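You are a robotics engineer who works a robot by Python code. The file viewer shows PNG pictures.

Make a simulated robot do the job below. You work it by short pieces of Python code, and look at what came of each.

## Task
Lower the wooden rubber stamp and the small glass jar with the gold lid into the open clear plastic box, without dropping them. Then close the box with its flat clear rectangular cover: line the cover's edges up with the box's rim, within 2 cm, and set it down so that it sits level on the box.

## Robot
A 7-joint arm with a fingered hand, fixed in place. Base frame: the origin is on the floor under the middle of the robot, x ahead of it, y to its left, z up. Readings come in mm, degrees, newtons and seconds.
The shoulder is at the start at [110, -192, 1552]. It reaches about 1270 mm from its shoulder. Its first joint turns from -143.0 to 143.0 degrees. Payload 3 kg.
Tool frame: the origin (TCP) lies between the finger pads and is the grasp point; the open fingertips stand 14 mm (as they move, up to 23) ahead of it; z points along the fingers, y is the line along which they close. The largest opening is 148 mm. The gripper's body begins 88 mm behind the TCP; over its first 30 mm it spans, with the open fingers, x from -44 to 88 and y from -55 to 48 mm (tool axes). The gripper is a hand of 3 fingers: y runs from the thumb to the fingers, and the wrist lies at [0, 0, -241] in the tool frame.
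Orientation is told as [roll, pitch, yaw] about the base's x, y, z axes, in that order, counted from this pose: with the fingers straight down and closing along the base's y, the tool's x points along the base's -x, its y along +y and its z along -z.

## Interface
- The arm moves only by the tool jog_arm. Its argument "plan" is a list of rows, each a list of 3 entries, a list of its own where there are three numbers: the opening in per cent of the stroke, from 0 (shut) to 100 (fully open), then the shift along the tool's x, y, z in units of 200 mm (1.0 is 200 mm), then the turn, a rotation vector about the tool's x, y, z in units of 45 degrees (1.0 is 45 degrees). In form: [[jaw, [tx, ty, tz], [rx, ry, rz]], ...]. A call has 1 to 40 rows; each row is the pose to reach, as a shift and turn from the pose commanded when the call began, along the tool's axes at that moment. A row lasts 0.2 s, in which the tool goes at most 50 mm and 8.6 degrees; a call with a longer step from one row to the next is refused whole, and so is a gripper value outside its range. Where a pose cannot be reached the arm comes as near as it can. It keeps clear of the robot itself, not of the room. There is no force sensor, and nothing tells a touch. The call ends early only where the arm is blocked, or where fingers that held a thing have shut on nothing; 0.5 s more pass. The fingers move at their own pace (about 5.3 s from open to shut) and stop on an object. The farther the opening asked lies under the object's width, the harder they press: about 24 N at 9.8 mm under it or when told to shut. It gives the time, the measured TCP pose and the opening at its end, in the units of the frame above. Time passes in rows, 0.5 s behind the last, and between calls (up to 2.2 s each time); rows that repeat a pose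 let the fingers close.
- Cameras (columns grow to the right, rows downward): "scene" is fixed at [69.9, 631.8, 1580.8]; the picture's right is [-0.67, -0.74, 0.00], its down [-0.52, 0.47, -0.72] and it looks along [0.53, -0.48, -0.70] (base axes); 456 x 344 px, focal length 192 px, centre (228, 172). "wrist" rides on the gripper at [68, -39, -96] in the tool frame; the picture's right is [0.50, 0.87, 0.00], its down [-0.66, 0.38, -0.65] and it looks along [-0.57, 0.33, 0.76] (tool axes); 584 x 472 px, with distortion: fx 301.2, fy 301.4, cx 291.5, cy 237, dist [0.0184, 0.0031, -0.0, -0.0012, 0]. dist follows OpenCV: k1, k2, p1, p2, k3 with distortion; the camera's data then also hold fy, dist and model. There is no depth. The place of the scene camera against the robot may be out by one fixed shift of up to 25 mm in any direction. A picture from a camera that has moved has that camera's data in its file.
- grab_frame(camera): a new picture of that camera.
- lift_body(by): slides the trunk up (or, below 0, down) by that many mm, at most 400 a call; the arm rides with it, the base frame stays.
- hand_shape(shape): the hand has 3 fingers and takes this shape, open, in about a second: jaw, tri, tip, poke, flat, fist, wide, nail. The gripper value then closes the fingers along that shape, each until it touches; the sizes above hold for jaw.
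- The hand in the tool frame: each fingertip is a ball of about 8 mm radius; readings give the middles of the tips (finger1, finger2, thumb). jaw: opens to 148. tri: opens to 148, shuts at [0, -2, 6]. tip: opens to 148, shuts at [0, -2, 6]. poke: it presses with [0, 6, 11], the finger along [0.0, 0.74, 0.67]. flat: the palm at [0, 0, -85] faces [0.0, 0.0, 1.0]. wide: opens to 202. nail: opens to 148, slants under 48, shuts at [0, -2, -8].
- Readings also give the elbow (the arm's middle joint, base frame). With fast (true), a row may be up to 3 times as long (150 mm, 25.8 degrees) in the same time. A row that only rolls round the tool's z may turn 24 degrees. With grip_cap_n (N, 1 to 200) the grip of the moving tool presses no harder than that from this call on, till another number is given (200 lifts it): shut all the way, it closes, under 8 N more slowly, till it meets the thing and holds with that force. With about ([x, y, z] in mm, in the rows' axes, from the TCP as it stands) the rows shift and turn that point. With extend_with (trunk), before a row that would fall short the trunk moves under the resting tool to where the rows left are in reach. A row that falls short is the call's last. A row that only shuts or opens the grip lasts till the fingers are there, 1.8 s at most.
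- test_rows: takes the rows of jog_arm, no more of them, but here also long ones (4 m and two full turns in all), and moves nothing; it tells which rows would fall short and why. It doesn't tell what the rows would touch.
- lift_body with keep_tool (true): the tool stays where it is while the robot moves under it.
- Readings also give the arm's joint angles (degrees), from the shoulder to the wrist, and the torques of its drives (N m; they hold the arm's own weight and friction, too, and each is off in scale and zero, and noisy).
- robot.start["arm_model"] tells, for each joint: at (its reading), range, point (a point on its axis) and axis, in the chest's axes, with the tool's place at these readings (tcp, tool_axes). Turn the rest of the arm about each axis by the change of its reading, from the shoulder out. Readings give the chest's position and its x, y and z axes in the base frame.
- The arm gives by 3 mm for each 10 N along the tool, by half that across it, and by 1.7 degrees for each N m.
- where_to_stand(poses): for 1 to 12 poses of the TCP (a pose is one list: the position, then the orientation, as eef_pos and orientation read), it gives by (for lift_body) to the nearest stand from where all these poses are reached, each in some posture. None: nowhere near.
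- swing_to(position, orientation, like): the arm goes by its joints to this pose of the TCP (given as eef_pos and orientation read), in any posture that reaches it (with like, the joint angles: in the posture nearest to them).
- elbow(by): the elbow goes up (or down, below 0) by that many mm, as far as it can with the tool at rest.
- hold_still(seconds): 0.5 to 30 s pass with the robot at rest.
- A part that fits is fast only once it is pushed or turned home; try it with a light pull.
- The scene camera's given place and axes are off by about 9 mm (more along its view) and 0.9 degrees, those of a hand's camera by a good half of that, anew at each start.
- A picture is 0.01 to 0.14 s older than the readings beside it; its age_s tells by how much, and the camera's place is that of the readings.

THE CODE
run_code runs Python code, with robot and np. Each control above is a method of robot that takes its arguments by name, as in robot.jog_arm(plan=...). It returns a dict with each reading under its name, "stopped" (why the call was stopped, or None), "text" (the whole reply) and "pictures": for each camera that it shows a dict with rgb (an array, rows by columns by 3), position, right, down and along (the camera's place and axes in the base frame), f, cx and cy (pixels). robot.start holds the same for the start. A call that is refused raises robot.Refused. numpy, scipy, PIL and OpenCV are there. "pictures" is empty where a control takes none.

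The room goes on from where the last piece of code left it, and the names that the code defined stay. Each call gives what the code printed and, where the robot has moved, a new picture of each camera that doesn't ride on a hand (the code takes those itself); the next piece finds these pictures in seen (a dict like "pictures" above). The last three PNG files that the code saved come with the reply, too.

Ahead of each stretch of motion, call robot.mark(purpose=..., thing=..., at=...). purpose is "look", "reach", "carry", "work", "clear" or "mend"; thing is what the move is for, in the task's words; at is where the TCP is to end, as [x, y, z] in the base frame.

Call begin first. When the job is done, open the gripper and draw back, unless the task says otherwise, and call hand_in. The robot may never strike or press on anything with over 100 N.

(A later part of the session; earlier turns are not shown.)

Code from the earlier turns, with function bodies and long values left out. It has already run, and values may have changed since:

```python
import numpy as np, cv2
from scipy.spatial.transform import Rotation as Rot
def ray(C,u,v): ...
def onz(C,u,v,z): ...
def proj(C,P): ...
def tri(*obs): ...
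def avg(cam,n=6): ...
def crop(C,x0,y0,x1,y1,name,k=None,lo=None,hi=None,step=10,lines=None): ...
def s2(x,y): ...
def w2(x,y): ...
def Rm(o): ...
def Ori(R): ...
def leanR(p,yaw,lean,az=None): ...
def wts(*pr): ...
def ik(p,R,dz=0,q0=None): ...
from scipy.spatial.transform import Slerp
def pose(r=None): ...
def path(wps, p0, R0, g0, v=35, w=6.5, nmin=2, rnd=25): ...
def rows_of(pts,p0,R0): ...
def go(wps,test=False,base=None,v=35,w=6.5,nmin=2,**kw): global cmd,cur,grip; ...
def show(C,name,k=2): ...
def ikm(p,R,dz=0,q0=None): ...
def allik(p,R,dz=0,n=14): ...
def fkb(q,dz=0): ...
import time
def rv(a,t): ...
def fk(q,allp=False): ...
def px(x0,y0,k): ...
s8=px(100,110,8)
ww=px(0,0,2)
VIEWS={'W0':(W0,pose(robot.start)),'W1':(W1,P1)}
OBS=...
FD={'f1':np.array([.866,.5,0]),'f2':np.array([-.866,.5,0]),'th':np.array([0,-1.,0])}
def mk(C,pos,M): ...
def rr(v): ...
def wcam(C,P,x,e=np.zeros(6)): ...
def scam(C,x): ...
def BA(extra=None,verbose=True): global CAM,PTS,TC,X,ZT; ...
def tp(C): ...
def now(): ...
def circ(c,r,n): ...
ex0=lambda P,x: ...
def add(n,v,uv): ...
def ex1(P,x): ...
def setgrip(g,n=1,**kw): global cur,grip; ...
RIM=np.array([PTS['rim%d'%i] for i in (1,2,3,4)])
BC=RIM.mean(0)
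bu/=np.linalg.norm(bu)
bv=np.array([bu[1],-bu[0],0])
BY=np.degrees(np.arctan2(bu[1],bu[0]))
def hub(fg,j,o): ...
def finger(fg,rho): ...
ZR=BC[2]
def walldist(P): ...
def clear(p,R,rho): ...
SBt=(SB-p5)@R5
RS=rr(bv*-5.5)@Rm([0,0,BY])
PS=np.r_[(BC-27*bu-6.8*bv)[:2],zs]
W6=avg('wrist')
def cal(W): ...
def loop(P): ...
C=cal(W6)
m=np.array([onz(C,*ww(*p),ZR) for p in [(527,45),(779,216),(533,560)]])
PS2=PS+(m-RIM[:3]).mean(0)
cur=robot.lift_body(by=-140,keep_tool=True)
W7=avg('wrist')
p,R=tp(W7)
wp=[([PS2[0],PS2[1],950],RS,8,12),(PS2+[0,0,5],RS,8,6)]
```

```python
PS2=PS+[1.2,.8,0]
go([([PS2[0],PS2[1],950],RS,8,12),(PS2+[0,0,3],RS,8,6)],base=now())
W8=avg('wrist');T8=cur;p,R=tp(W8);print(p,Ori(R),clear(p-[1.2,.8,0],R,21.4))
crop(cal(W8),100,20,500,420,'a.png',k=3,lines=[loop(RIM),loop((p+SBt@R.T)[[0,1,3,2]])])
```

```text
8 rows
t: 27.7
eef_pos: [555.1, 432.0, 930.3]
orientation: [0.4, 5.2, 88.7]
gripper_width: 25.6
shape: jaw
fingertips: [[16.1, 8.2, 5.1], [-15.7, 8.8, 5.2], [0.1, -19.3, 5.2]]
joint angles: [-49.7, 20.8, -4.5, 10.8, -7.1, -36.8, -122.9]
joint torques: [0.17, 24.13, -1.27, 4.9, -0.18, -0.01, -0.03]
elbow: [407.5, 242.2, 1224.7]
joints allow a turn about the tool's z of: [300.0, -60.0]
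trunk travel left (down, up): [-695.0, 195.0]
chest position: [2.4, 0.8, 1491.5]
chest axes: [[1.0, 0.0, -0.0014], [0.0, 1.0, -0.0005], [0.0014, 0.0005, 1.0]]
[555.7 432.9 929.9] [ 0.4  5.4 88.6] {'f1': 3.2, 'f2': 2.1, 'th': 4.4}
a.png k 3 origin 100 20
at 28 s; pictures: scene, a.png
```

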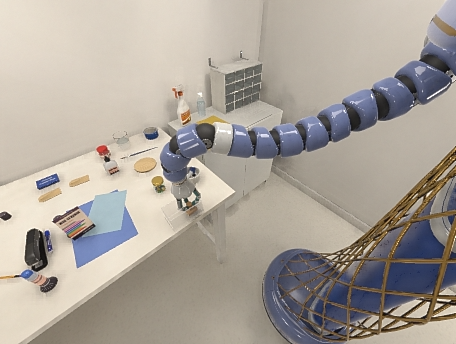

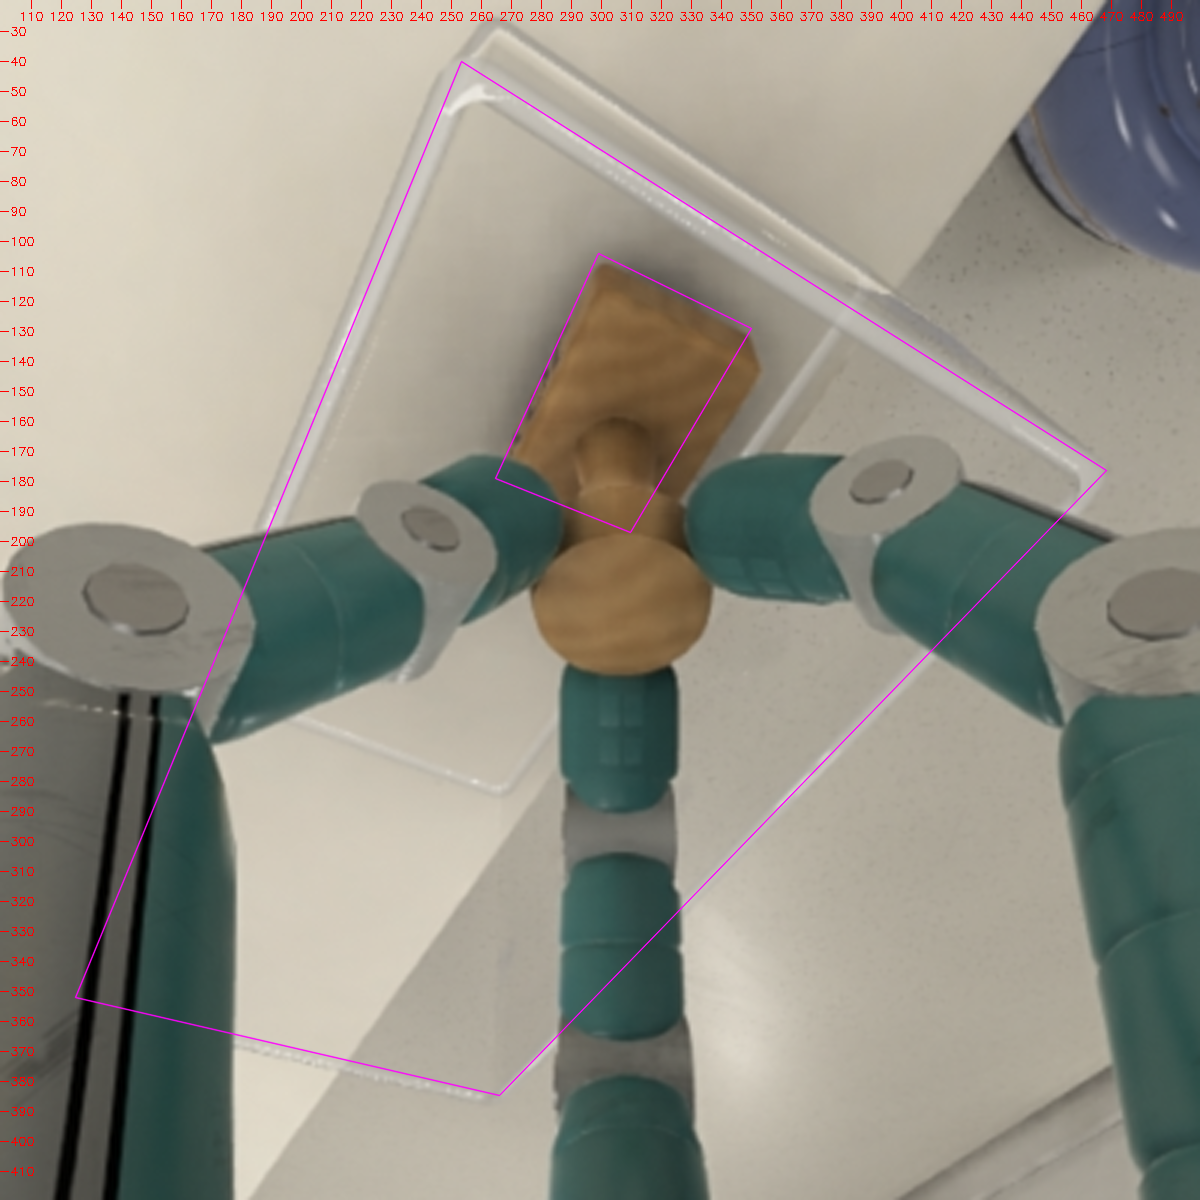

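```python
P3=np.array([556.5,434.5,925.3])
go([(P3,RS,8,3)],base=now())
W9=avg('wrist',2);crop(W9,100,20,500,420,'a.png',k=2)
robot.mark(purpose='clear',thing='wooden rubber stamp',at=[557,432,965])
setgrip(21.5)
W10=avg('wrist',2);crop(W10,100,20,500,420,'b.png',k=2)
wp=[(P3+[0,-2,10],RS,26,5),(P3+[0,-3,40],Rm([0,0,BY]),34,12)]
go(wp,base=now(),test=True);
```

```text
2 rows
t: 28.6
eef_pos: [555.8, 435.1, 928.0]
orientation: [0.0, 5.5, 88.6]
gripper_width: 26.0
shape: jaw
fingertips: [[16.1, 8.2, 5.1], [-15.7, 8.8, 5.2], [0.1, -19.3, 5.2]]
joint angles: [-49.9, 21.0, -4.5, 10.3, -7.4, -36.4, -122.6]
joint torques: [0.06, 18.96, -1.11, 1.52, -0.08, 0.7, -0.07]
elbow: [407.4, 244.4, 1228.6]
joints allow a turn about the tool's z of: [300.0, -50.0]
trunk travel left (down, up): [-695.0, 195.0]
chest position: [2.1, 0.6, 1491.5]
chest axes: [[1.0, 0.0, -0.0012], [0.0, 1.0, -0.0004], [0.0012, 0.0004, 1.0]]
a.png k 2 origin 100 20
t: 29.9
eef_pos: [554.4, 433.6, 927.3]
orientation: [-0.2, 5.5, 88.7]
gripper_width: 30.4
shape: jaw
fingertips: [[19.3, 10.5, 5.2], [-18.5, 10.1, 4.0], [0.2, -20.3, 5.1]]
joint angles: [-50.0, 21.0, -4.5, 10.4, -7.5, -36.4, -122.6]
joint torques: [0.62, 18.66, 0.25, 1.09, -0.47, 0.43, -0.07]
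elbow: [408.3, 243.9, 1225.5]
joints allow a turn about the tool's z of: [300.0, -50.0]
trunk travel left (down, up): [-695.0, 195.0]
chest position: [1.9, 0.6, 1491.5]
chest axes: [[1.0, 0.0, -0.0011], [0.0, 1.0, -0.0004], [0.0011, 0.0004, 1.0]]
b.png k 2 origin 100 20
7 rows every row is in reach
fingertips at the last pose, as now bent (base frame): [[546.0, 414.0, 960.0], [546.0, 451.0, 961.0], [577.0, 433.0, 960.0]]
at 30 s; pictures: scene, a.png, b.png
```

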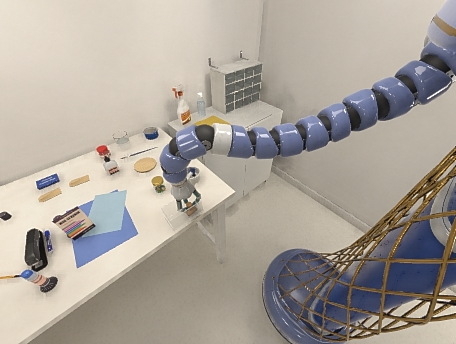

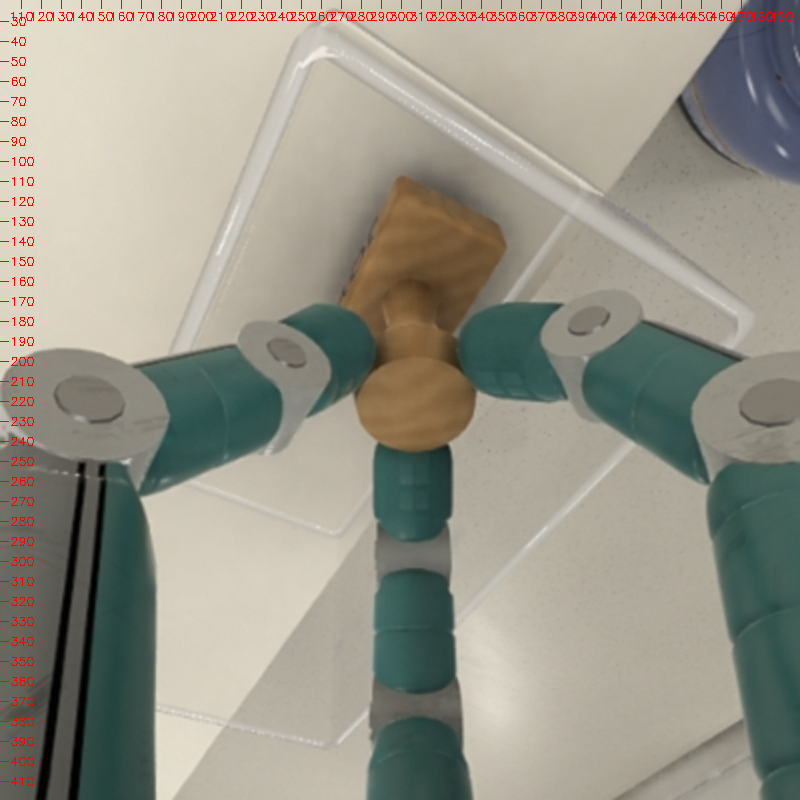

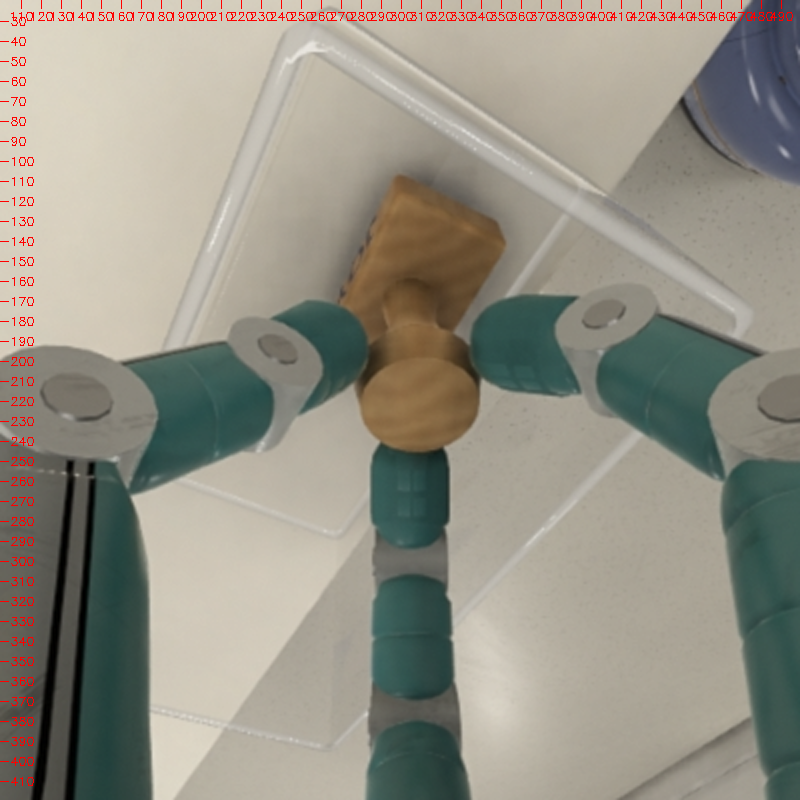

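```python
robot.mark(purpose='clear',thing='wooden rubber stamp',at=[560,436,985])
wp=[(P3+[0,-1.5,12],RS,25,5),(P3+[0,-2,35],Rm([0,0,BY]),33,12),([562,437,985],Rm([0,0,BY-8]),42,20)]
go(wp,base=cmd,test=True)
go(wp,base=cmd)
W11=avg('wrist');show(W11,'w.png');print(tp(W11)[0])
crop(cal(W11),150,0,450,330,'a.png',k=4,lines=[loop(RIM)])
```

```text
9 rows every row is in reach
fingertips at the last pose, as now bent (base frame): [[548.0, 421.0, 980.0], [554.0, 457.0, 981.0], [581.0, 435.0, 980.0]]
9 rows
t: 32.1
eef_pos: [560.7, 437.0, 984.9]
orientation: [-0.1, 0.0, 81.1]
gripper_width: 62.1
shape: jaw
fingertips: [[34.0, 20.2, 5.5], [-32.7, 19.3, 5.4], [-0.2, -40.7, 5.6]]
joint angles: [-48.0, 19.7, -5.3, 14.8, -6.5, -39.5, -117.0]
joint torques: [0.52, 22.38, -1.57, 4.32, -0.01, 0.09, -0.03]
elbow: [407.2, 225.6, 1231.9]
joints allow a turn about the tool's z of: [280.0, -70.0]
trunk travel left (down, up): [-695.0, 195.0]
chest position: [2.3, 0.6, 1491.5]
chest axes: [[1.0, 0.0, -0.0013], [0.0, 1.0, -0.0004], [0.0013, 0.0004, 1.0]]
[562.5 436.9 984.7]
a.png k 4 origin 150 0
at 32 s; pictures: scene, w.png, a.png
```

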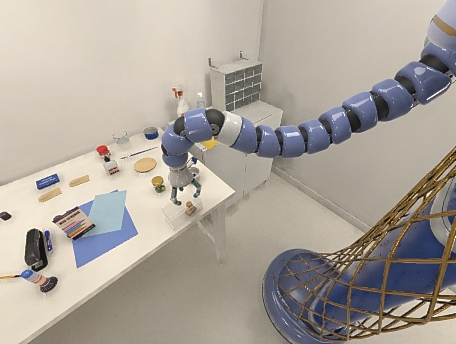

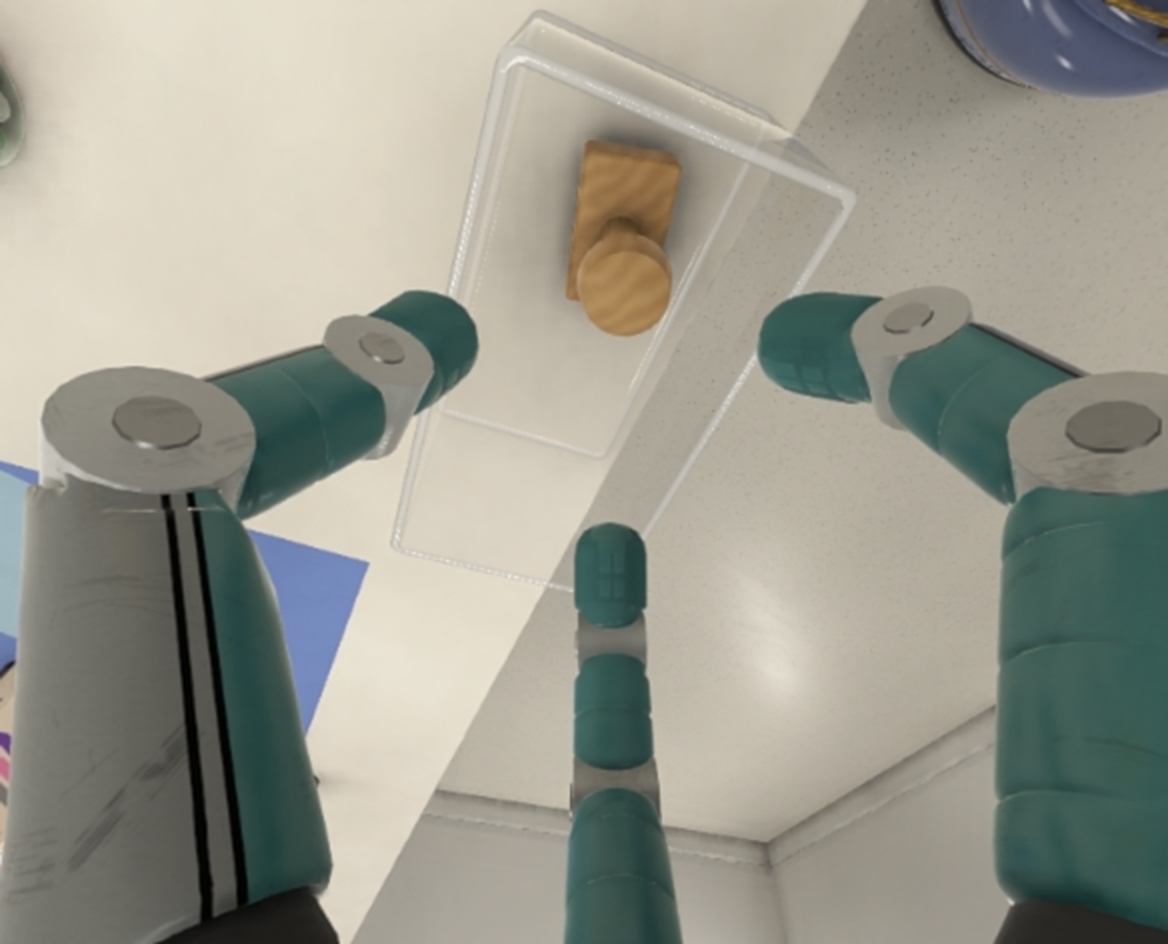

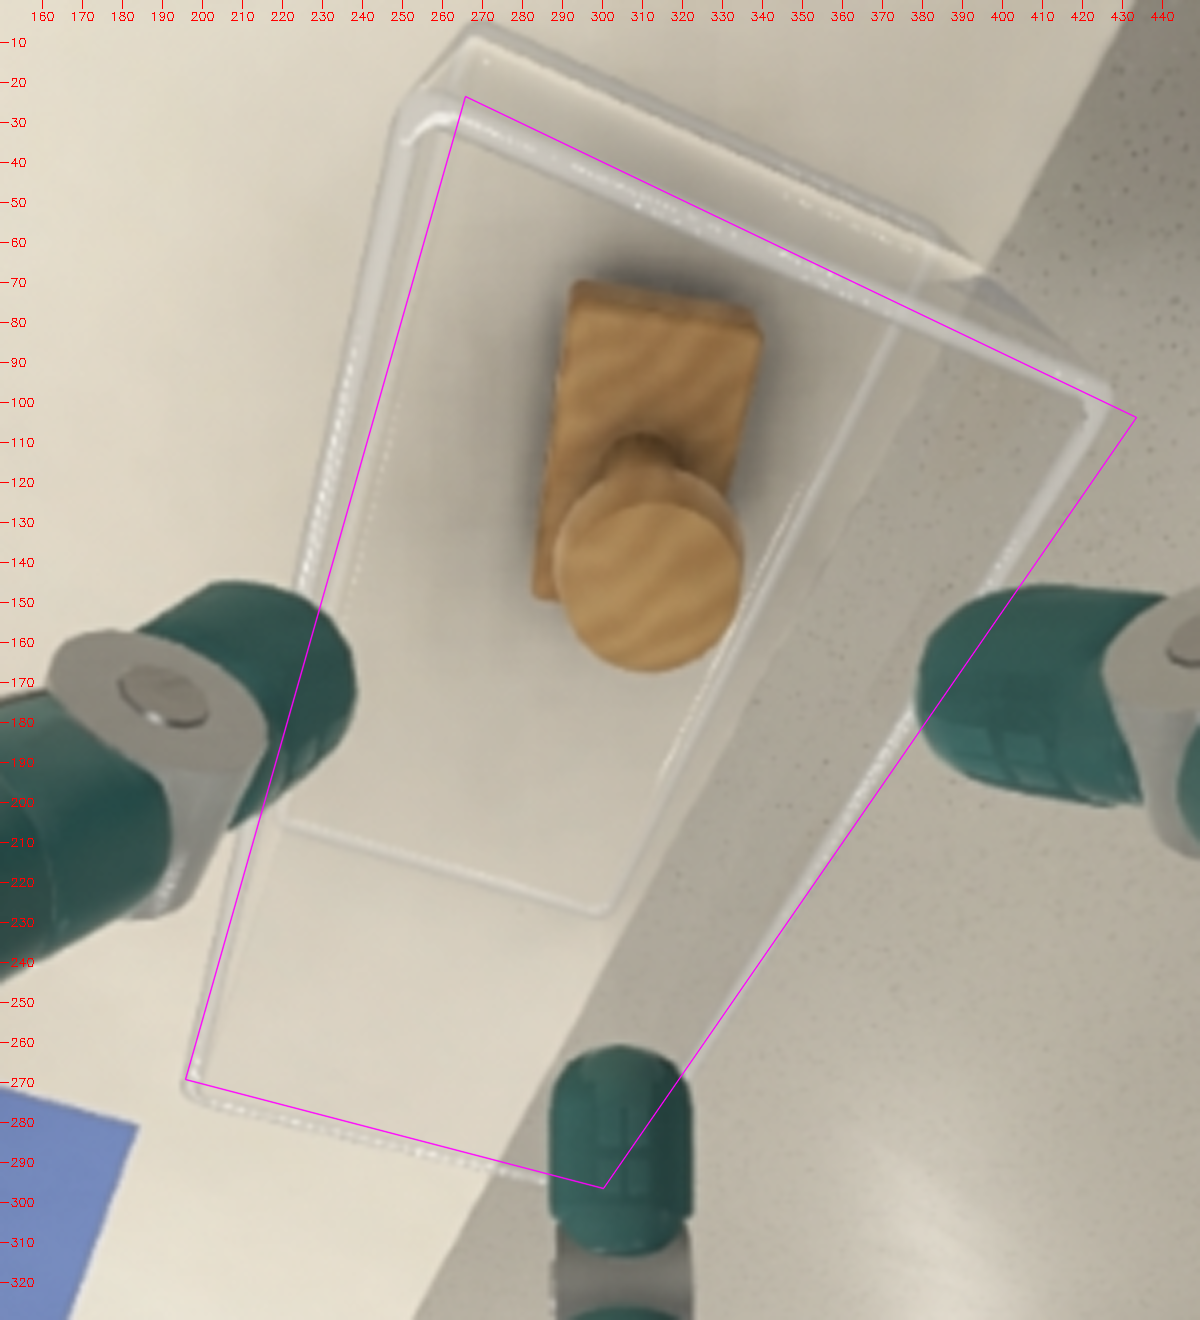

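```python
VIEWS['W6']=(W6,tp(W6));VIEWS['W7']=(W7,tp(W7));VIEWS['W8']=(W8,tp(W8));VIEWS['W11']=(W11,tp(W11))
a7=px(100,20,3);a11=px(150,0,4)
add('rim1','W6',ww(526,46));add('rim2','W6',ww(779,216));add('rim3','W6',ww(535,560))
add('rim1','W7',a7(472,42));add('rim2','W7',a7(948,355));add('rim3','W7',a7(494,920))
add('rim1','W8',a7(459,74));add('rim2','W8',a7(1103,478));add('rim3','W8',a7(490,1100))
add('T_lb3','W6',ww(153,558));add('T_db2','W11',a11(139,1125))
BA(extra=ex1,verbose=False)
for n in ('knob','rim1','rim2','rim3','rim4','lid','covA','covC','covD','T_c2','T_corner'):print(n,PTS[n])
ZR=PTS['rim1'][2];C=CAM['W11']
m=np.array([onz(C,*a11(*p),ZR) for p in [(411,88),(1108,395),(183,1098)]]);RIM=np.array([m[0],m[1],m[1]+m[2]-m[0],m[2]]);print(RIM)
def setbox():
    global BC,bu,bv,BY
    BC=RIM.mean(0);bu=(RIM[2]+RIM[3]-RIM[0]-RIM[1]);bu[2]=0;bu/=np.linalg.norm(bu);bv=np.array([bu[1],-bu[0],0]);BY=np.degrees(np.arctan2(bu[1],bu[0]));print(BC,BY)
setbox()
KN=onz(C,*a11(650,587),PTS['knob'][2]+3.5);print('knob',KN,(KN-BC)@bu,(KN-BC)@bv)
for p in [(530,598),(567,300),(766,334)]:
    q=onz(C,*a11(*p),ZT+3.5+16);print(q,(q-BC)@bu,(q-BC)@bv)
J=PTS['lid']
for v,box,nm in (('W1',(225,210,310,300),'a.png'),('W0',(420,150,500,225),'b.png')):
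    crop(CAM[v],*box,nm,k=10,lines=[circ(J,23,[0,0,1]),circ(J-[0,0,12],23.5,[0,0,1]),circ([J[0],J[1],ZT+3],24,[0,0,1])])
crop(CAM['W2'],110,220,215,320,'c.png',k=9,lines=[circ(J,23,[0,0,1]),circ(J-[0,0,12],23.5,[0,0,1]),circ([J[0],J[1],ZT+3],24,[0,0,1])])
```

```text
cost 164.9 136 wrist [-6.  -5.1  2.8 -0.3 -0.1 -0.3] [0.6 0.4 1.9 0.1 0.1 0.1] scene [ 6.1  2.1 -1.4 -0.3 -0.3  0.6] ZT 860.2 2.4 hw [8.5 9.7]
W0 81.8 [ 78.  -14.9  65.7 -46.9] 21.4 34.3
W1t 35.2 [ 41.9 -14.   59.3 -43.5] 21.2 34.2
W1f 35.2 [ 48.8 -10.1  58.  -42.9] 21.1 34.1
W4t 25.7 [ 35.4 -12.8  54.4 -41.2] 21.2 34.2
W4f 25.9 [ 41.9  -8.1  53.2 -40.5] 21.4 34.3
knob [570.5 233.6 917.3]
rim1 [598.5 386.4 940.2]
rim2 [520.9 386.8 940.2]
rim3 [523.7 534.2 940.1]
rim4 [600.  531.8 940.4]
lid [764.5 464.7 932.5]
covA [787.8 269.1 870.2]
covC [933.5 346.9 870.9]
covD [930.1 270.2 873.7]
T_c2 [515.4 199.3 856.3]
T_corner [1287.8  201.3  873.2]
[[603.7 387.4 940.2]
 [525.8 385.8 940.2]
 [521.9 534.2 940.2]
 [599.8 535.8 940.2]]
[562.8 460.8 940.2] 91.50836663208607
knob [558.6 431.2 920.8] -29.440732837335066 -4.960307611333625
[567.6 456.9 879.7] -4.062614752823317 4.710488567767714
[578.6 411.2 879.7] -49.969263785640955 14.471016793549342
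[549.  404.5 879.7] -55.89125159527163 -15.328061928087767
a.png k 10 origin 225 210
b.png k 10 origin 420 150
c.png k 9 origin 110 220
at 32 s; pictures: a.png, b.png, c.png
```

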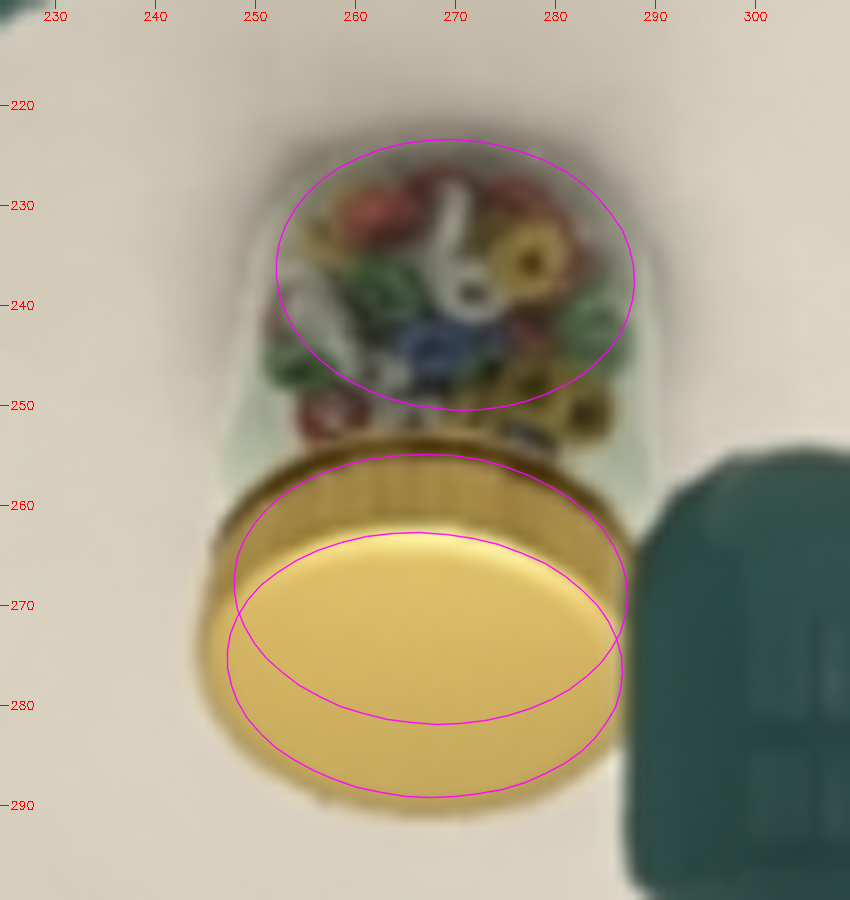

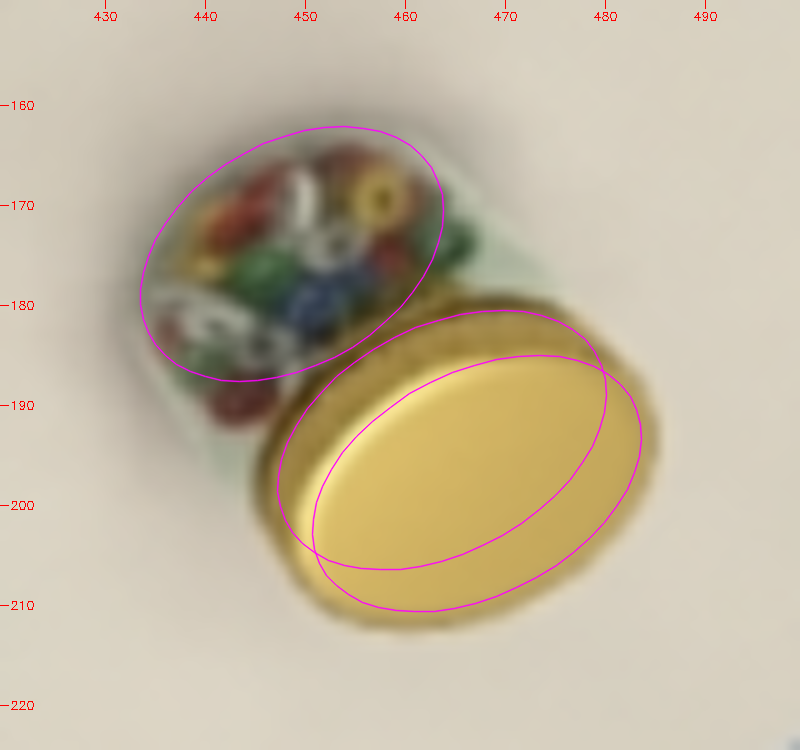

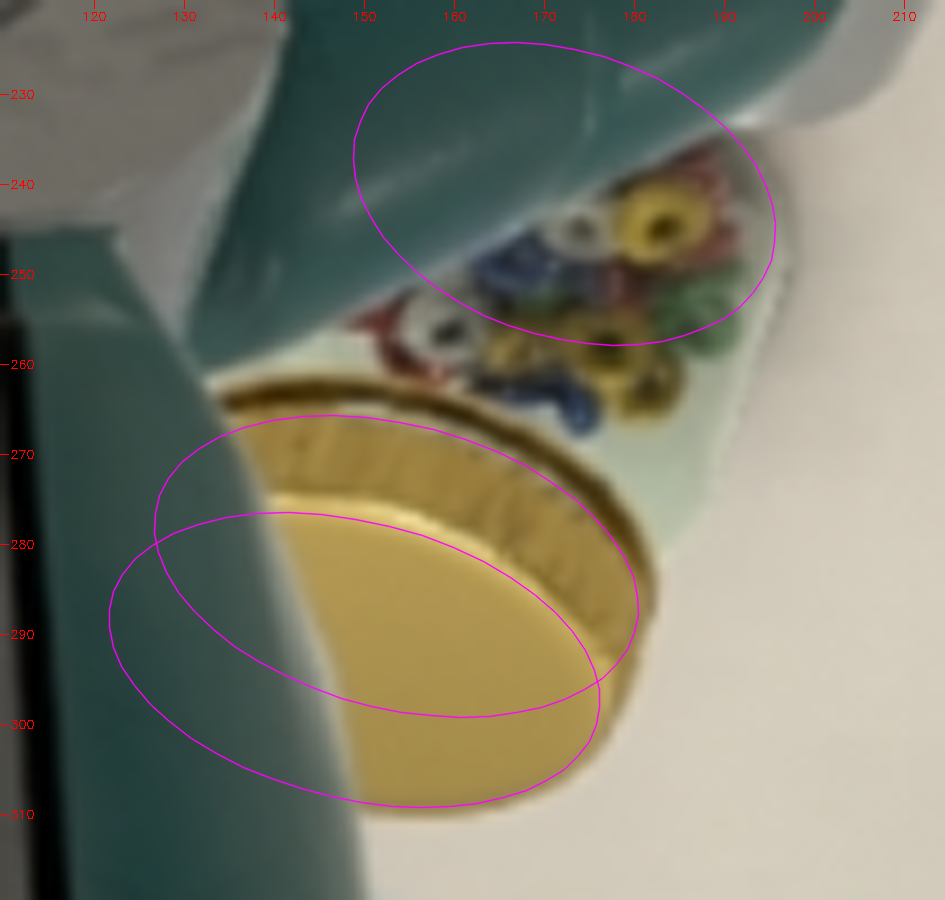

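```python
import scipy.optimize as so
def least_squares(f,x0,**kw):
    if kw.get('loss'):
        x0=so.least_squares(f,x0,method='lm',max_nfev=12*len(x0)).x;kw['x_scale']='jac'
    return so.least_squares(f,x0,**kw)
add('bead','W2',px(110,220,9)(663,228))
BA(extra=ex1)
print(X[15:15+6*len(VIEWS)].reshape(-1,6))
```

```text
cost 53.3 138 wrist [-5.8 -4.   3.2  0.  -0.2  0.1] [0.5 0.3 1.9 0.1 0.1 0.1] scene [ 5.5 -0.7  5.   0.1 -0.2  0.8] ZT 857.0 2.3 hw [8.7 9.8]
W0 81.8 [ 77.5 -15.   65.2 -46.7] 21.6 33.9
W1t 35.2 [ 41.7 -14.2  58.9 -43.3] 21.3 33.8
W1f 35.2 [ 48.3 -10.4  57.6 -42.9] 21.1 33.8
W4t 25.7 [ 35.2 -12.9  53.9 -41.1] 21.2 33.8
W4f 25.9 [ 41.7  -8.5  52.9 -40.5] 21.5 33.9
black [737.4 292.9 866.5] {'W0': 0.2, 'W1': 0.1, 'W2': 0.1}
blue [714.7 302.5 865.7] {'W0': 0.1, 'W1': 0.2, 'W2': 0.1}
red [747.  316.  866.6] {'W0': 0.1, 'W1': 0.2, 'W2': 0.2}
green [723.8 325.1 867.3] {'W0': 0.4, 'W1': 0.2, 'W2': 0.5, 'W3': 0.2}
bead [751.7 459.7 872.9] {'W0': 0.2, 'W1': 0.2, 'W2': 0.2}
lid [770.2 469.4 927.1] {'W0': 0.1, 'W1': 0.1, 'S': 0.5}
covA [795.  269.4 860.4] {'W0': 0.4, 'W1': 0.3, 'W2': 0.4}
covD [944.6 269.5 862. ] {'W0': 0.2, 'W1': 0.1, 'S': 0.5}
covC [947.2 350.9 859.5] {'W0': 0.1, 'S': 0.2}
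stick [985.5 273.9 856.4] {'W0': 0.3, 'W1': 0.2, 'S': 0.1}
brush [1107.5  317.9  856.4] {'W0': 0.4, 'W1': 0.2, 'S': 0.1}
lb1 [881.1 600.2 857.9] {'W0': 0.3, 'W1': 0.2, 'S': 0.3}
T_lb2 [948.5 724.9 857.1] {'W0': 0.2, 'W1': 0.2}
T_db1 [917.4 631.  856.8] {'W0': 0.3, 'W1': 0.1, 'S': 0.5}
T_db2 [614.  652.  856.9] {'W1': 0.7, 'S': 0.2, 'W11': 0.4}
T_db3 [628.9 874.3 857.8] {'W1': 0.5, 'S': 0.7}
T_lb3 [682.3 699.  856.8] {'W1': 0.5, 'S': 0.5, 'W2': 0.2, 'W6': 0.2}
tag1 [1076.4  719.6  857.2] {'W0': 0.1, 'W1': 0.1}
tag2 [1072.6  841.3  859. ] {'W0': 0.1, 'W1': 0.1}
tag3 [1121.5  844.1  859.3] {'W0': 0.2, 'W1': 0.2}
ink1 [1230.1  922.3  872.2] {'W0': 0.1, 'W1': 0.1}
ink2 [1167.7  921.7  870.9] {'W0': 0.1, 'W1': 0.1}
T_corner [1332.4  201.3  857. ] {'W0': 0.1, 'S': 0.3}
T_box1 [600.5 385.6 857.1] {'W0': 1.0, 'W1': 1.1, 'W2': 0.5, 'W3': 1.1}
T_box2 [521.8 387.2 857. ] {'W1': 0.6, 'S': 0.3, 'W3': 1.5}
rim1 [599.6 387.  939.2] {'W0': 0.5, 'W2': 0.6, 'W3': 0.2, 'S': 0.3, 'W6': 0.3, 'W7': 0.4, 'W8': 0.3}
rim2 [522.2 387.8 939.3] {'W1': 0.1, 'W2': 0.4, 'W3': 0.7, 'S': 0.4, 'W6': 0.4, 'W7': 0.2, 'W8': 0.3}
rim3 [525.5 535.6 939.1] {'W2': 0.3, 'W3': 0.2, 'W6': 0.2, 'W7': 0.7, 'W8': 1.3}
rim4 [602.4 533.4 939.3] {'W1': 0.6, 'W2': 0.5, 'S': 0.4}
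T_c2 [516.5 199.9 856.7] {'W3': 0.4, 'S': 0.4, 'W4': 0.3}
knob [571.4 232.8 918.7] {'W3': 0.2, 'S': 0.1, 'W4': 0.1}
[[-0.  -0.3 -0.2 -0.2 -0.   0.1]
 [-0.   0.   0.2  0.  -0.  -0.1]
 [ 0.7  0.3  0.6 -0.  -0.1 -0.1]
 [ 0.  -0.  -0.4  0.   0.   0. ]
 [-0.2  0.2  0.2 -0.   0.  -0. ]
 [-0.2  0.4  0.2  0.   0.   0. ]
 [-0.2 -0.3 -0.1 -0.   0.  -0.1]
 [ 0.4 -0.2 -0.2  0.  -0.   0.1]
 [-0.2 -0.1 -0.1 -0.   0.   0. ]]
at 32 s; pictures: none, as the robot has not moved
```

```python
ZR=PTS['rim1'][2];C=CAM['W11']
m=np.array([onz(C,*a11(*p),ZR) for p in [(411,88),(1108,395),(183,1098)]]);RIM=np.array([m[0],m[1],m[1]+m[2]-m[0],m[2]]);print(RIM);setbox()
WI,LI,TW=37.7,72.7,2.4
KN=onz(C,*a11(650,587),PTS['knob'][2]+3.5);print('knob',KN,(KN-BC)@bu,(KN-BC)@bv)
sq=np.array([onz(C,*a11(*p),ZT+3.5+16) for p in [(530,598),(567,300),(766,334)]]);sq=np.array([sq[0],sq[0]+sq[2]-sq[1]]);EDGE=np.linspace(sq[0],sq[1],15)
print((sq-BC)@bu,(sq-BC)@bv)
J=PTS['lid'];RL,RG,HJ=25.7,26.8,70.1
def pairpose(free,az,lean,roll,top,dep=4):
    # free finger toward azimuth az; lean>0 raises it; roll tilts the grip axis
    fa=np.degrees(np.arctan2(*(Rm([0,0,0])@FD[free])[[1,0]]));d=np.array([np.cos(np.radians(az)),np.sin(np.radians(az)),0]);ax=np.array([d[1],-d[0],0])
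    R=rr(d*roll)@rr(ax*lean)@Rm([0,0,az-fa]);rho=(RL+8)/np.cos(np.radians(roll))/.866
    mid=np.array(top)-[0,0,dep+(RL+8)*abs(np.tan(np.radians(roll)))]
    return mid-R@(-FD[free]*rho/2+[0,0,6]),R,rho
def score(free,az,lean,roll,u,v,det=False):
    top=np.r_[(BC+u*bu+v*bv)[:2],ZT+3.5+HJ];p,R,rho=pairpose(free,az,lean,roll,top)
    rh={f:(rho-5 if f==free else rho+2.5) for f in FD};c=clear(p,R,rh)
    kk=[]
    for f in FD:
        q,r=finger(f,rh[f]);q=p+q@R.T;kk.append((np.hypot(np.maximum(np.linalg.norm((q-KN)[:,:2],axis=1)-12.5,0),np.maximum(q[:,2]-KN[2],0))-r).min())
    c['knob']=round(min(kk),1);c['wall']=round(min(WI-abs(v),LI-u)-RG,1);c['base']=round(np.linalg.norm((EDGE-top)[:,:2],axis=1).min()-RG,1)
    return {k:float(x) for k,x in c.items()} if det else min(c.values())
import itertools
t0=time.time()
for nm,free,azs,lean in (('A','th',(180,195),-18),('B','f1',(180,195),-18),('C','f2',(170,180,195),-18),('E','th',(-30,-15,0,15,30),26),('F','f2',(-30,-15,0,15,30),26),('D','f1',(-15,0,15),26)):
  for rolls in ((0,),(-8,8)):
    best=max((score(free,az,lean,ro,u,v),az,ro,u,v) for az,ro,u,v in itertools.product(azs,rolls,range(18,34,2),range(-8,9,2)))
    print(nm,best,score(free,best[1],lean,*best[2:],det=True))
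print(time.time()-t0)
```

```text
[[603.9 387.6 939.2]
 [526.  386.5 939.2]
 [523.2 535.9 939.2]
 [601.1 537.1 939.2]]
[563.5 461.8 939.2] 91.08299671048063
knob [559.7 431.  922.2] -30.753782954450216 -4.4027615665946565
[-3.2 -9.3] [  4.8 -25.4]
A (-0.2, 195, 0, 22, -6) {'f1': -0.2, 'f2': 23.2, 'th': 6.7, 'knob': 0.4, 'wall': 4.9, 'base': 0.1}
A (0.6, 195, -8, 24, 0) {'f1': 0.6, 'f2': 16.1, 'th': 1.8, 'knob': 0.8, 'wall': 10.9, 'base': 0.9}
B (-0.2, 195, 0, 22, -6) {'f1': 6.7, 'f2': -0.2, 'th': 25.4, 'knob': 0.4, 'wall': 4.9, 'base': 0.1}
B (0.6, 195, -8, 24, 0) {'f1': 1.8, 'f2': 0.6, 'th': 19.4, 'knob': 1.1, 'wall': 10.9, 'base': 0.9}
C (np.float64(2.0), 195, 0, 24, -6) {'f1': 23.2, 'f2': 6.7, 'th': 3.1, 'knob': 2.0, 'wall': 4.9, 'base': 2.1}
C (1.8, 195, -8, 26, 0) {'f1': 16.1, 'f2': 1.8, 'th': 3.1, 'knob': 2.1, 'wall': 10.9, 'base': 2.8}
E (0.7, 30, 0, 28, 8) {'f1': 4.8, 'f2': 0.7, 'th': 6.1, 'knob': 12.5, 'wall': 2.9, 'base': 4.6}
E (2.8, 30, 8, 28, 8) {'f1': 4.9, 'f2': 2.8, 'th': 4.9, 'knob': 5.2, 'wall': 2.9, 'base': 4.6}
F (0.7, 30, 0, 28, 8) {'f1': 0.7, 'f2': 6.1, 'th': 4.8, 'knob': 15.8, 'wall': 2.9, 'base': 4.6}
F (2.8, 30, 8, 28, 8) {'f1': 2.8, 'f2': 4.9, 'th': 4.9, 'knob': 9.1, 'wall': 2.9, 'base': 4.6}
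D (2.6, 15, 0, 26, 8) {'f1': 9.5, 'f2': 13.7, 'th': 2.6, 'knob': 5.3, 'wall': 2.9, 'base': 2.6}
D (np.float64(-1.1), -15, 8, 26, 8) {'f1': 6.4, 'f2': 0.3, 'th': -0.3, 'knob': -1.1, 'wall': 2.9, 'base': 2.6}
4.638307571411133
at 32 s; pictures: none, as the robot has not moved
```

```python
res=sorted(((score('f2',az,lean,ro,u,v),az,lean,ro,u,v) for az,lean,ro,u,v in itertools.product((20,25,30,35,40),(26,30),(0,4,8),(24,25,26,27,28),(4,5,6,7,8))),reverse=True)
for ro in (0,4,8):
  for lean in (26,30):
    b=[r for r in res if r[3]==ro and r[2]==lean][0];print(b,score('f2',*b[1:],det=True))
qn=np.array(cur['joint angles'])
for lean in (22,24,26,30):
    p,R,rho=pairpose('f2',45,lean,4,J);print(lean,p,R[:,2]*100,[(dz,round(ik(p,R,dz,[-30,30,-10,5,0,-28,-50])[1]),round(ik(p+[-15,-15,100],R,dz,[-30,30,-10,5,0,-28,-50])[1])) for dz in (0,-100,-150,-200,-250)])
p,R,rho=pairpose('f2',30,26,4,np.r_[(BC+26*bu+7*bv)[:2],ZT+3.5+HJ])
for dz in (-100,-200,-250):
    for h in (0,100): print(dz,h,ikm(p+[0,0,h],R,dz,[-10,30,-25,5,0,-28,-50]))
```

```text
(1.6, 25, 26, 0, 26, 8) {'f1': 1.6, 'f2': 7.4, 'th': 7.7, 'knob': 12.2, 'wall': 2.9, 'base': 2.6}
(1.4, 25, 30, 0, 26, 8) {'f1': 1.4, 'f2': 8.8, 'th': 7.6, 'knob': 11.5, 'wall': 2.9, 'base': 2.6}
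(2.5, 25, 26, 4, 26, 8) {'f1': 2.5, 'f2': 6.6, 'th': 7.7, 'knob': 9.2, 'wall': 2.9, 'base': 2.6}
(2.4, 25, 30, 4, 26, 8) {'f1': 2.4, 'f2': 7.6, 'th': 7.7, 'knob': 8.2, 'wall': 2.9, 'base': 2.6}
(2.8, 30, 26, 8, 28, 8) {'f1': 2.8, 'f2': 4.9, 'th': 4.9, 'knob': 9.1, 'wall': 2.9, 'base': 4.6}
(2.7, 25, 30, 8, 27, 8) {'f1': 2.7, 'f2': 6.8, 'th': 7.7, 'knob': 4.8, 'wall': 2.9, 'base': 3.6}
22 [782.1 480.  933.6] [ 21.9  31.1 -92.5] [(0, 15, 0), (-100, 0, 0), (-150, 0, 0), (-200, 0, 0), (-250, 0, 0)]
24 [781.8 479.6 934.1] [ 24.3  33.3 -91.1] [(0, 8, 0), (-100, 0, 0), (-150, 0, 0), (-200, 0, 0), (-250, 0, 0)]
26 [781.4 479.3 934.6] [ 26.6  35.4 -89.7] [(0, 2, 0), (-100, 0, 0), (-150, 0, 0), (-200, 0, 0), (-250, 0, 0)]
30 [780.8 478.5 935.6] [ 31.1  39.6 -86.4] [(0, 0, 0), (-100, 0, 0), (-150, 0, 0), (-200, 0, 0), (-250, 0, 0)]
-100 0 (array([-32.8,  16.7, -24.2,  17.2, -41.5, -32.8, -39.5]), np.float64(0.009819091079681612))
-100 100 (array([-31. ,  19.4, -26.5,  17.6, -42.6, -36.1, -39.7]), np.float64(0.018176379765625677))
-200 0 (array([-31. ,  19.4, -26.5,  17.6, -42.6, -36.1, -39.7]), np.float64(0.018176379765625677))
-200 100 (array([-26.2,  23.4, -28.8,  16.3, -37.9, -38.7, -35.6]), np.float64(0.029013781212115293))
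-250 0 (array([-29.2,  21.2, -27.6,  17.2, -41.3, -37.5, -38.4]), np.float64(0.023341031084345612))
-250 100 (array([-19.1,  26.7, -31.2,  14. , -29.1, -39. , -28.6]), np.float64(0.04110883878915224))
at 32 s; pictures: none, as the robot has not moved
```

```python
pJ,RJ,rhoJ=pairpose('f2',42,25,4,J,dep=4.5);print(pJ,Ori(RJ),rhoJ)
robot.mark(purpose='reach',thing='small glass jar with the gold lid',at=[float(x) for x in pJ.round()])
p0,R0=now();Rh=Slerp([0,1],Rot.from_matrix([R0,RJ]))(.5).as_matrix()
wp=[([665,455,1008],Rh,50),(pJ+[-10,-10,65],RJ,54)]
pts=go(wp,base=now(),test=True)
```

```text
[782.1 478.8 933.9] [ 16.7 -19.3   8.3] 39.009575017708435
14 rows every row is in reach
fingertips at the last pose, as now bent (base frame): [[736.0, 485.0, 988.0], [799.0, 493.0, 1010.0], [781.0, 434.0, 983.0]]
at 32 s; pictures: scene
```

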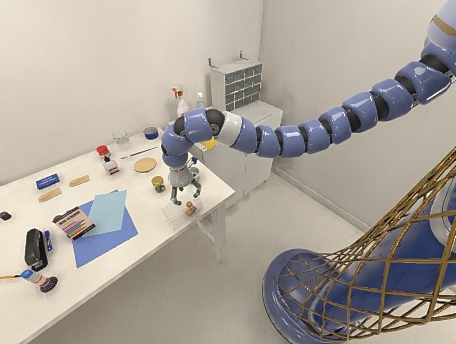

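```python
go(wp,base=now())
cur=robot.lift_body(by=-205,keep_tool=True);print(cur['text'])
W12=avg('wrist');T12=cur;show(W12,'w.png');print(tp(W12)[0],Ori(tp(W12)[1]))
jl=lambda J,n=np.array([0,0,1.]):[circ(J-1.5*n,RL,n),circ(J-13*n,RL+.3,n),circ(J-67*n,RG,n)]
crop(cal(W12),210,0,410,200,'a.png',k=5,lines=jl(J))
```

```text
14 rows
t: 35.4
eef_pos: [769.5, 469.0, 1000.2]
orientation: [16.9, -19.1, 8.2]
gripper_width: 78.5
shape: jaw
fingertips: [[40.9, 22.4, 6.1], [-41.0, 24.3, 5.9], [-0.1, -47.6, 5.3]]
joint angles: [-41.5, 23.0, -1.8, 8.1, 1.5, -25.4, -56.6]
joint torques: [0.25, 25.63, -0.49, 4.1, 0.08, 0.38, -0.01]
elbow: [504.3, 188.3, 1258.0]
joints allow a turn about the tool's z of: [240.0, -120.0]
trunk travel left (down, up): [-695.0, 195.0]
chest position: [3.3, -0.2, 1492.6]
chest axes: [[1.0, 0.0, -0.0018], [0.0, 1.0, -0.0004], [0.0018, 0.0004, 1.0]]
t: 39.2
eef_pos: [770.6, 468.2, 1000.0]
orientation: [16.9, -19.2, 8.2]
gripper_width: 78.5
shape: jaw
fingertips: [[40.9, 22.4, 6.1], [-41.0, 24.3, 5.9], [-0.1, -47.6, 5.3]]
joint angles: [-41.5, 26.2, -1.8, 11.7, 1.9, -33.4, -55.5]
joint torques: [0.13, 24.71, -0.66, 5.16, -0.01, 0.47, -0.01]
elbow: [516.5, 196.9, 1172.1]
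trunk travel left (down, up): [-490.0, 400.0]
chest position: [2.6, 0.1, 1287.8]
chest axes: [[1.0, 0.0, -0.0018], [0.0, 1.0, -0.0004], [0.0018, 0.0004, 1.0]]
[770.5 469.1 997.7] [ 16.9 -19.1   8.2]
a.png k 5 origin 210 0
at 39 s; pictures: scene, w.png, a.png
```

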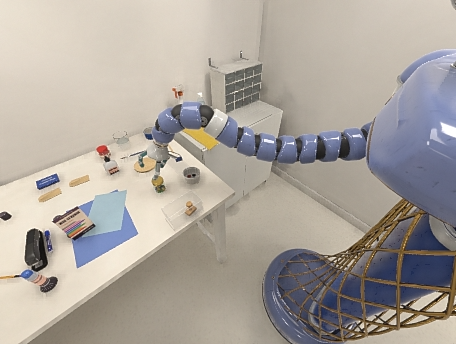

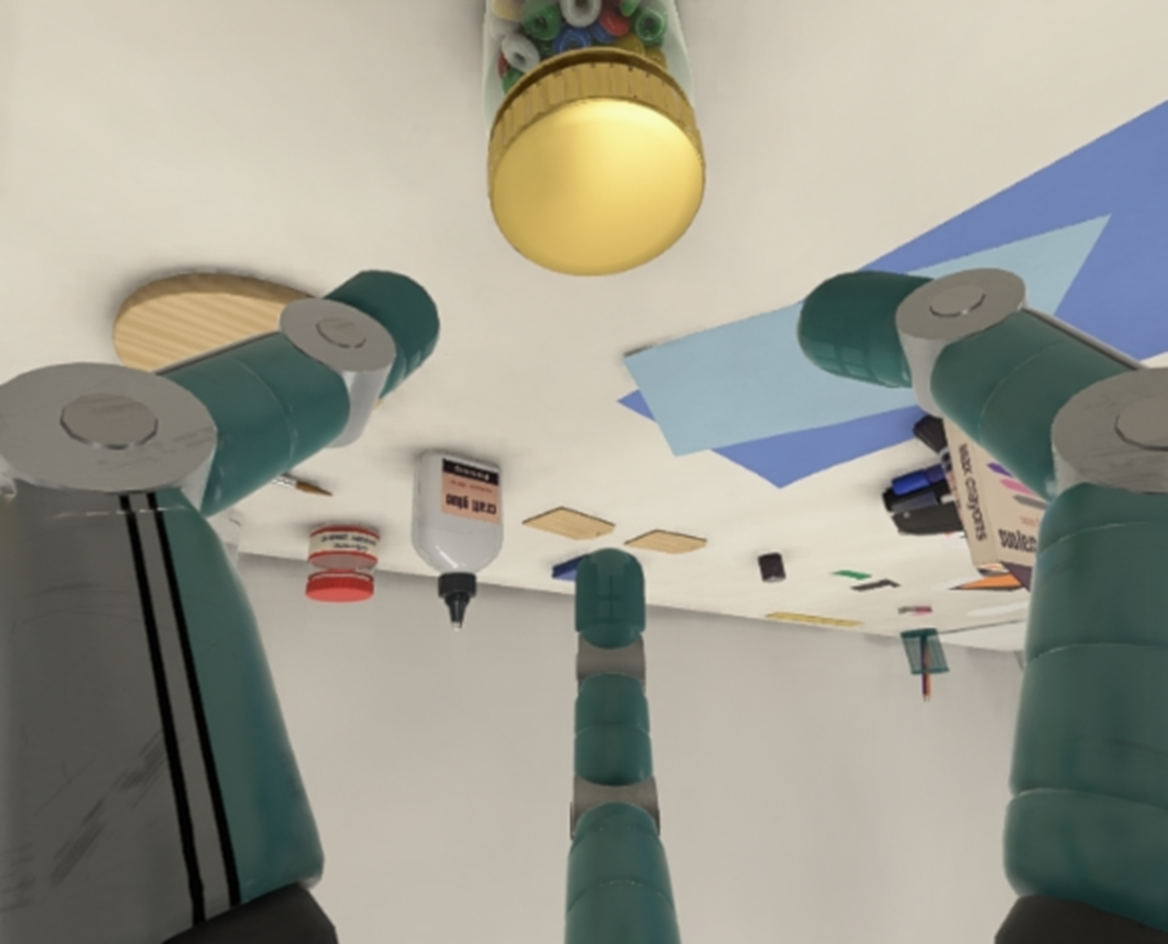

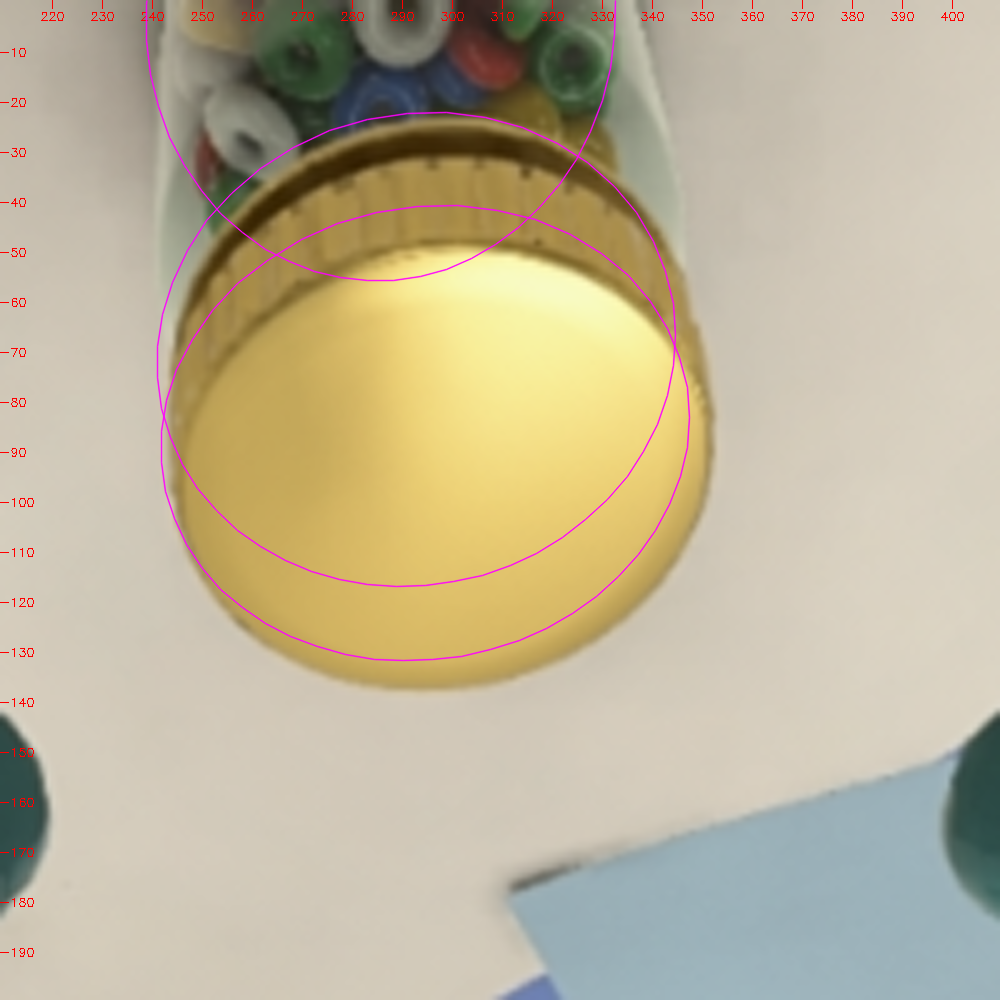

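```python
def fitcirc(C,uvs,z):
    P=np.array([onz(C,*u,z)[:2] for u in uvs]);A=np.c_[2*P,np.ones(len(P))];s=np.linalg.lstsq(A,(P**2).sum(1),rcond=None)[0]
    c=s[:2];r=np.sqrt(s[2]+c@c);return np.r_[c,z],round(r,1),round(np.std(np.linalg.norm(P-c,axis=1)),2)
a12=px(210,0,5);j1=px(225,210,10);j0=px(420,150,10);j2=px(110,220,9)
VIEWS['W12']=(W12,tp(W12))
LID={'W12':[a12(*p) for p in [(460,241),(350,260),(250,328),(190,420),(178,490),(200,580),(280,655),(420,690),(550,660),(650,580),(708,450),(680,350),(580,265)]],
'W1':[j1(*p) for p in [(410,520),(300,543),(215,610),(197,660),(230,735),(320,795),(430,817),(540,795),(610,745),(560,560)]],
'W0':[j0(*p) for p in [(520,343),(420,365),(330,440),(292,520),(320,595),(410,633),(520,612),(620,530),(658,440),(610,362)]],
'W2':[j2(*p) for p in [(275,490),(400,502),(520,560),(600,640),(622,700),(580,775),(500,810),(400,815)]]}
for v in LID:
    C=cal(VIEWS[v][0]);c,r,e=fitcirc(C,LID[v],926);print(v,c,r,e);add('lid',v,tuple(proj(C,c)[0]))
add('lid','S',s8(461,565))
add('lb1','W12',a12(507,893));add('T_lb2','W12',ww(676,457));add('T_db1','W12',ww(616,401));add('T_lb3','W12',ww(1112,214))
BA(extra=ex1,verbose=False)
for n in ('lid','rim1','covA','covC','covD','T_lb2','T_lb3'):print(n,PTS[n],{v:round(float(np.linalg.norm(proj(CAM[v],PTS[n])[0]-o)),1) for v,o in OBS[n].items()})
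print(X[15:15+6*len(VIEWS)].reshape(-1,6)[-1])
for v in LID: print(fitcirc(CAM[v],LID[v],PTS['lid'][2]))
```

```text
W12 [771.8 472.9 926. ] 26.3 0.28
W1 [771.7 470.7 926. ] 26.3 0.23
W0 [771.7 473.5 926. ] 26.9 0.8
W2 [770.3 470.9 926. ] 26.5 0.3
cost 56.6 150 wrist [-5.7 -4.1  2.6  0.  -0.3  0. ] [0.4 0.3 1.3 0.1 0.1 0.1] scene [ 4.4 -2.5  5.5  0.2 -0.3  0.9] ZT 857.9 1.7 hw [8.6 9.8]
W0 81.8 [ 77.5 -15.5  65.3 -47.3] 22.0 34.0
W1t 35.2 [ 41.7 -14.6  58.9 -43.9] 21.7 33.9
W1f 35.2 [ 48.4 -10.9  57.7 -43.4] 21.5 33.9
W4t 25.7 [ 35.2 -13.3  54.  -41.6] 21.6 33.9
W4f 25.9 [ 41.7  -8.9  53.  -41. ] 21.8 34.0
lid [771.4 471.8 927.2] {'W0': 0.4, 'W1': 0.6, 'S': 0.8, 'W12': 0.2, 'W2': 0.1}
rim1 [599.6 387.1 940. ] {'W0': 0.5, 'W2': 0.6, 'W3': 0.1, 'S': 0.3, 'W6': 0.3, 'W7': 0.4, 'W8': 0.2}
covA [795.3 269.9 860.8] {'W0': 0.4, 'W1': 0.4, 'W2': 0.4}
covC [947.6 351.8 860.1] {'W0': 0.1, 'S': 0.2}
covD [945.2 270.3 862.6] {'W0': 0.2, 'W1': 0.1, 'S': 0.5}
T_lb2 [948.6 726.8 858.1] {'W0': 0.1, 'W1': 0.3, 'W12': 0.2}
T_lb3 [681.8 699.4 857.9] {'W1': 0.5, 'S': 0.5, 'W2': 0.2, 'W6': 0.3, 'W12': 0.1}
[ 0.1 -0.3 -0.1 -0.  -0.  -0. ]
(array([771.4, 471.9, 927.2]), np.float64(26.2), np.float64(0.29))
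(array([771.7, 471.1, 927.2]), np.float64(26.3), np.float64(0.24))
(array([770.9, 471.1, 927.2]), np.float64(26.8), np.float64(0.78))
(array([771.4, 471.9, 927.2]), np.float64(26.6), np.float64(0.3))
at 39 s; pictures: none, as the robot has not moved
```

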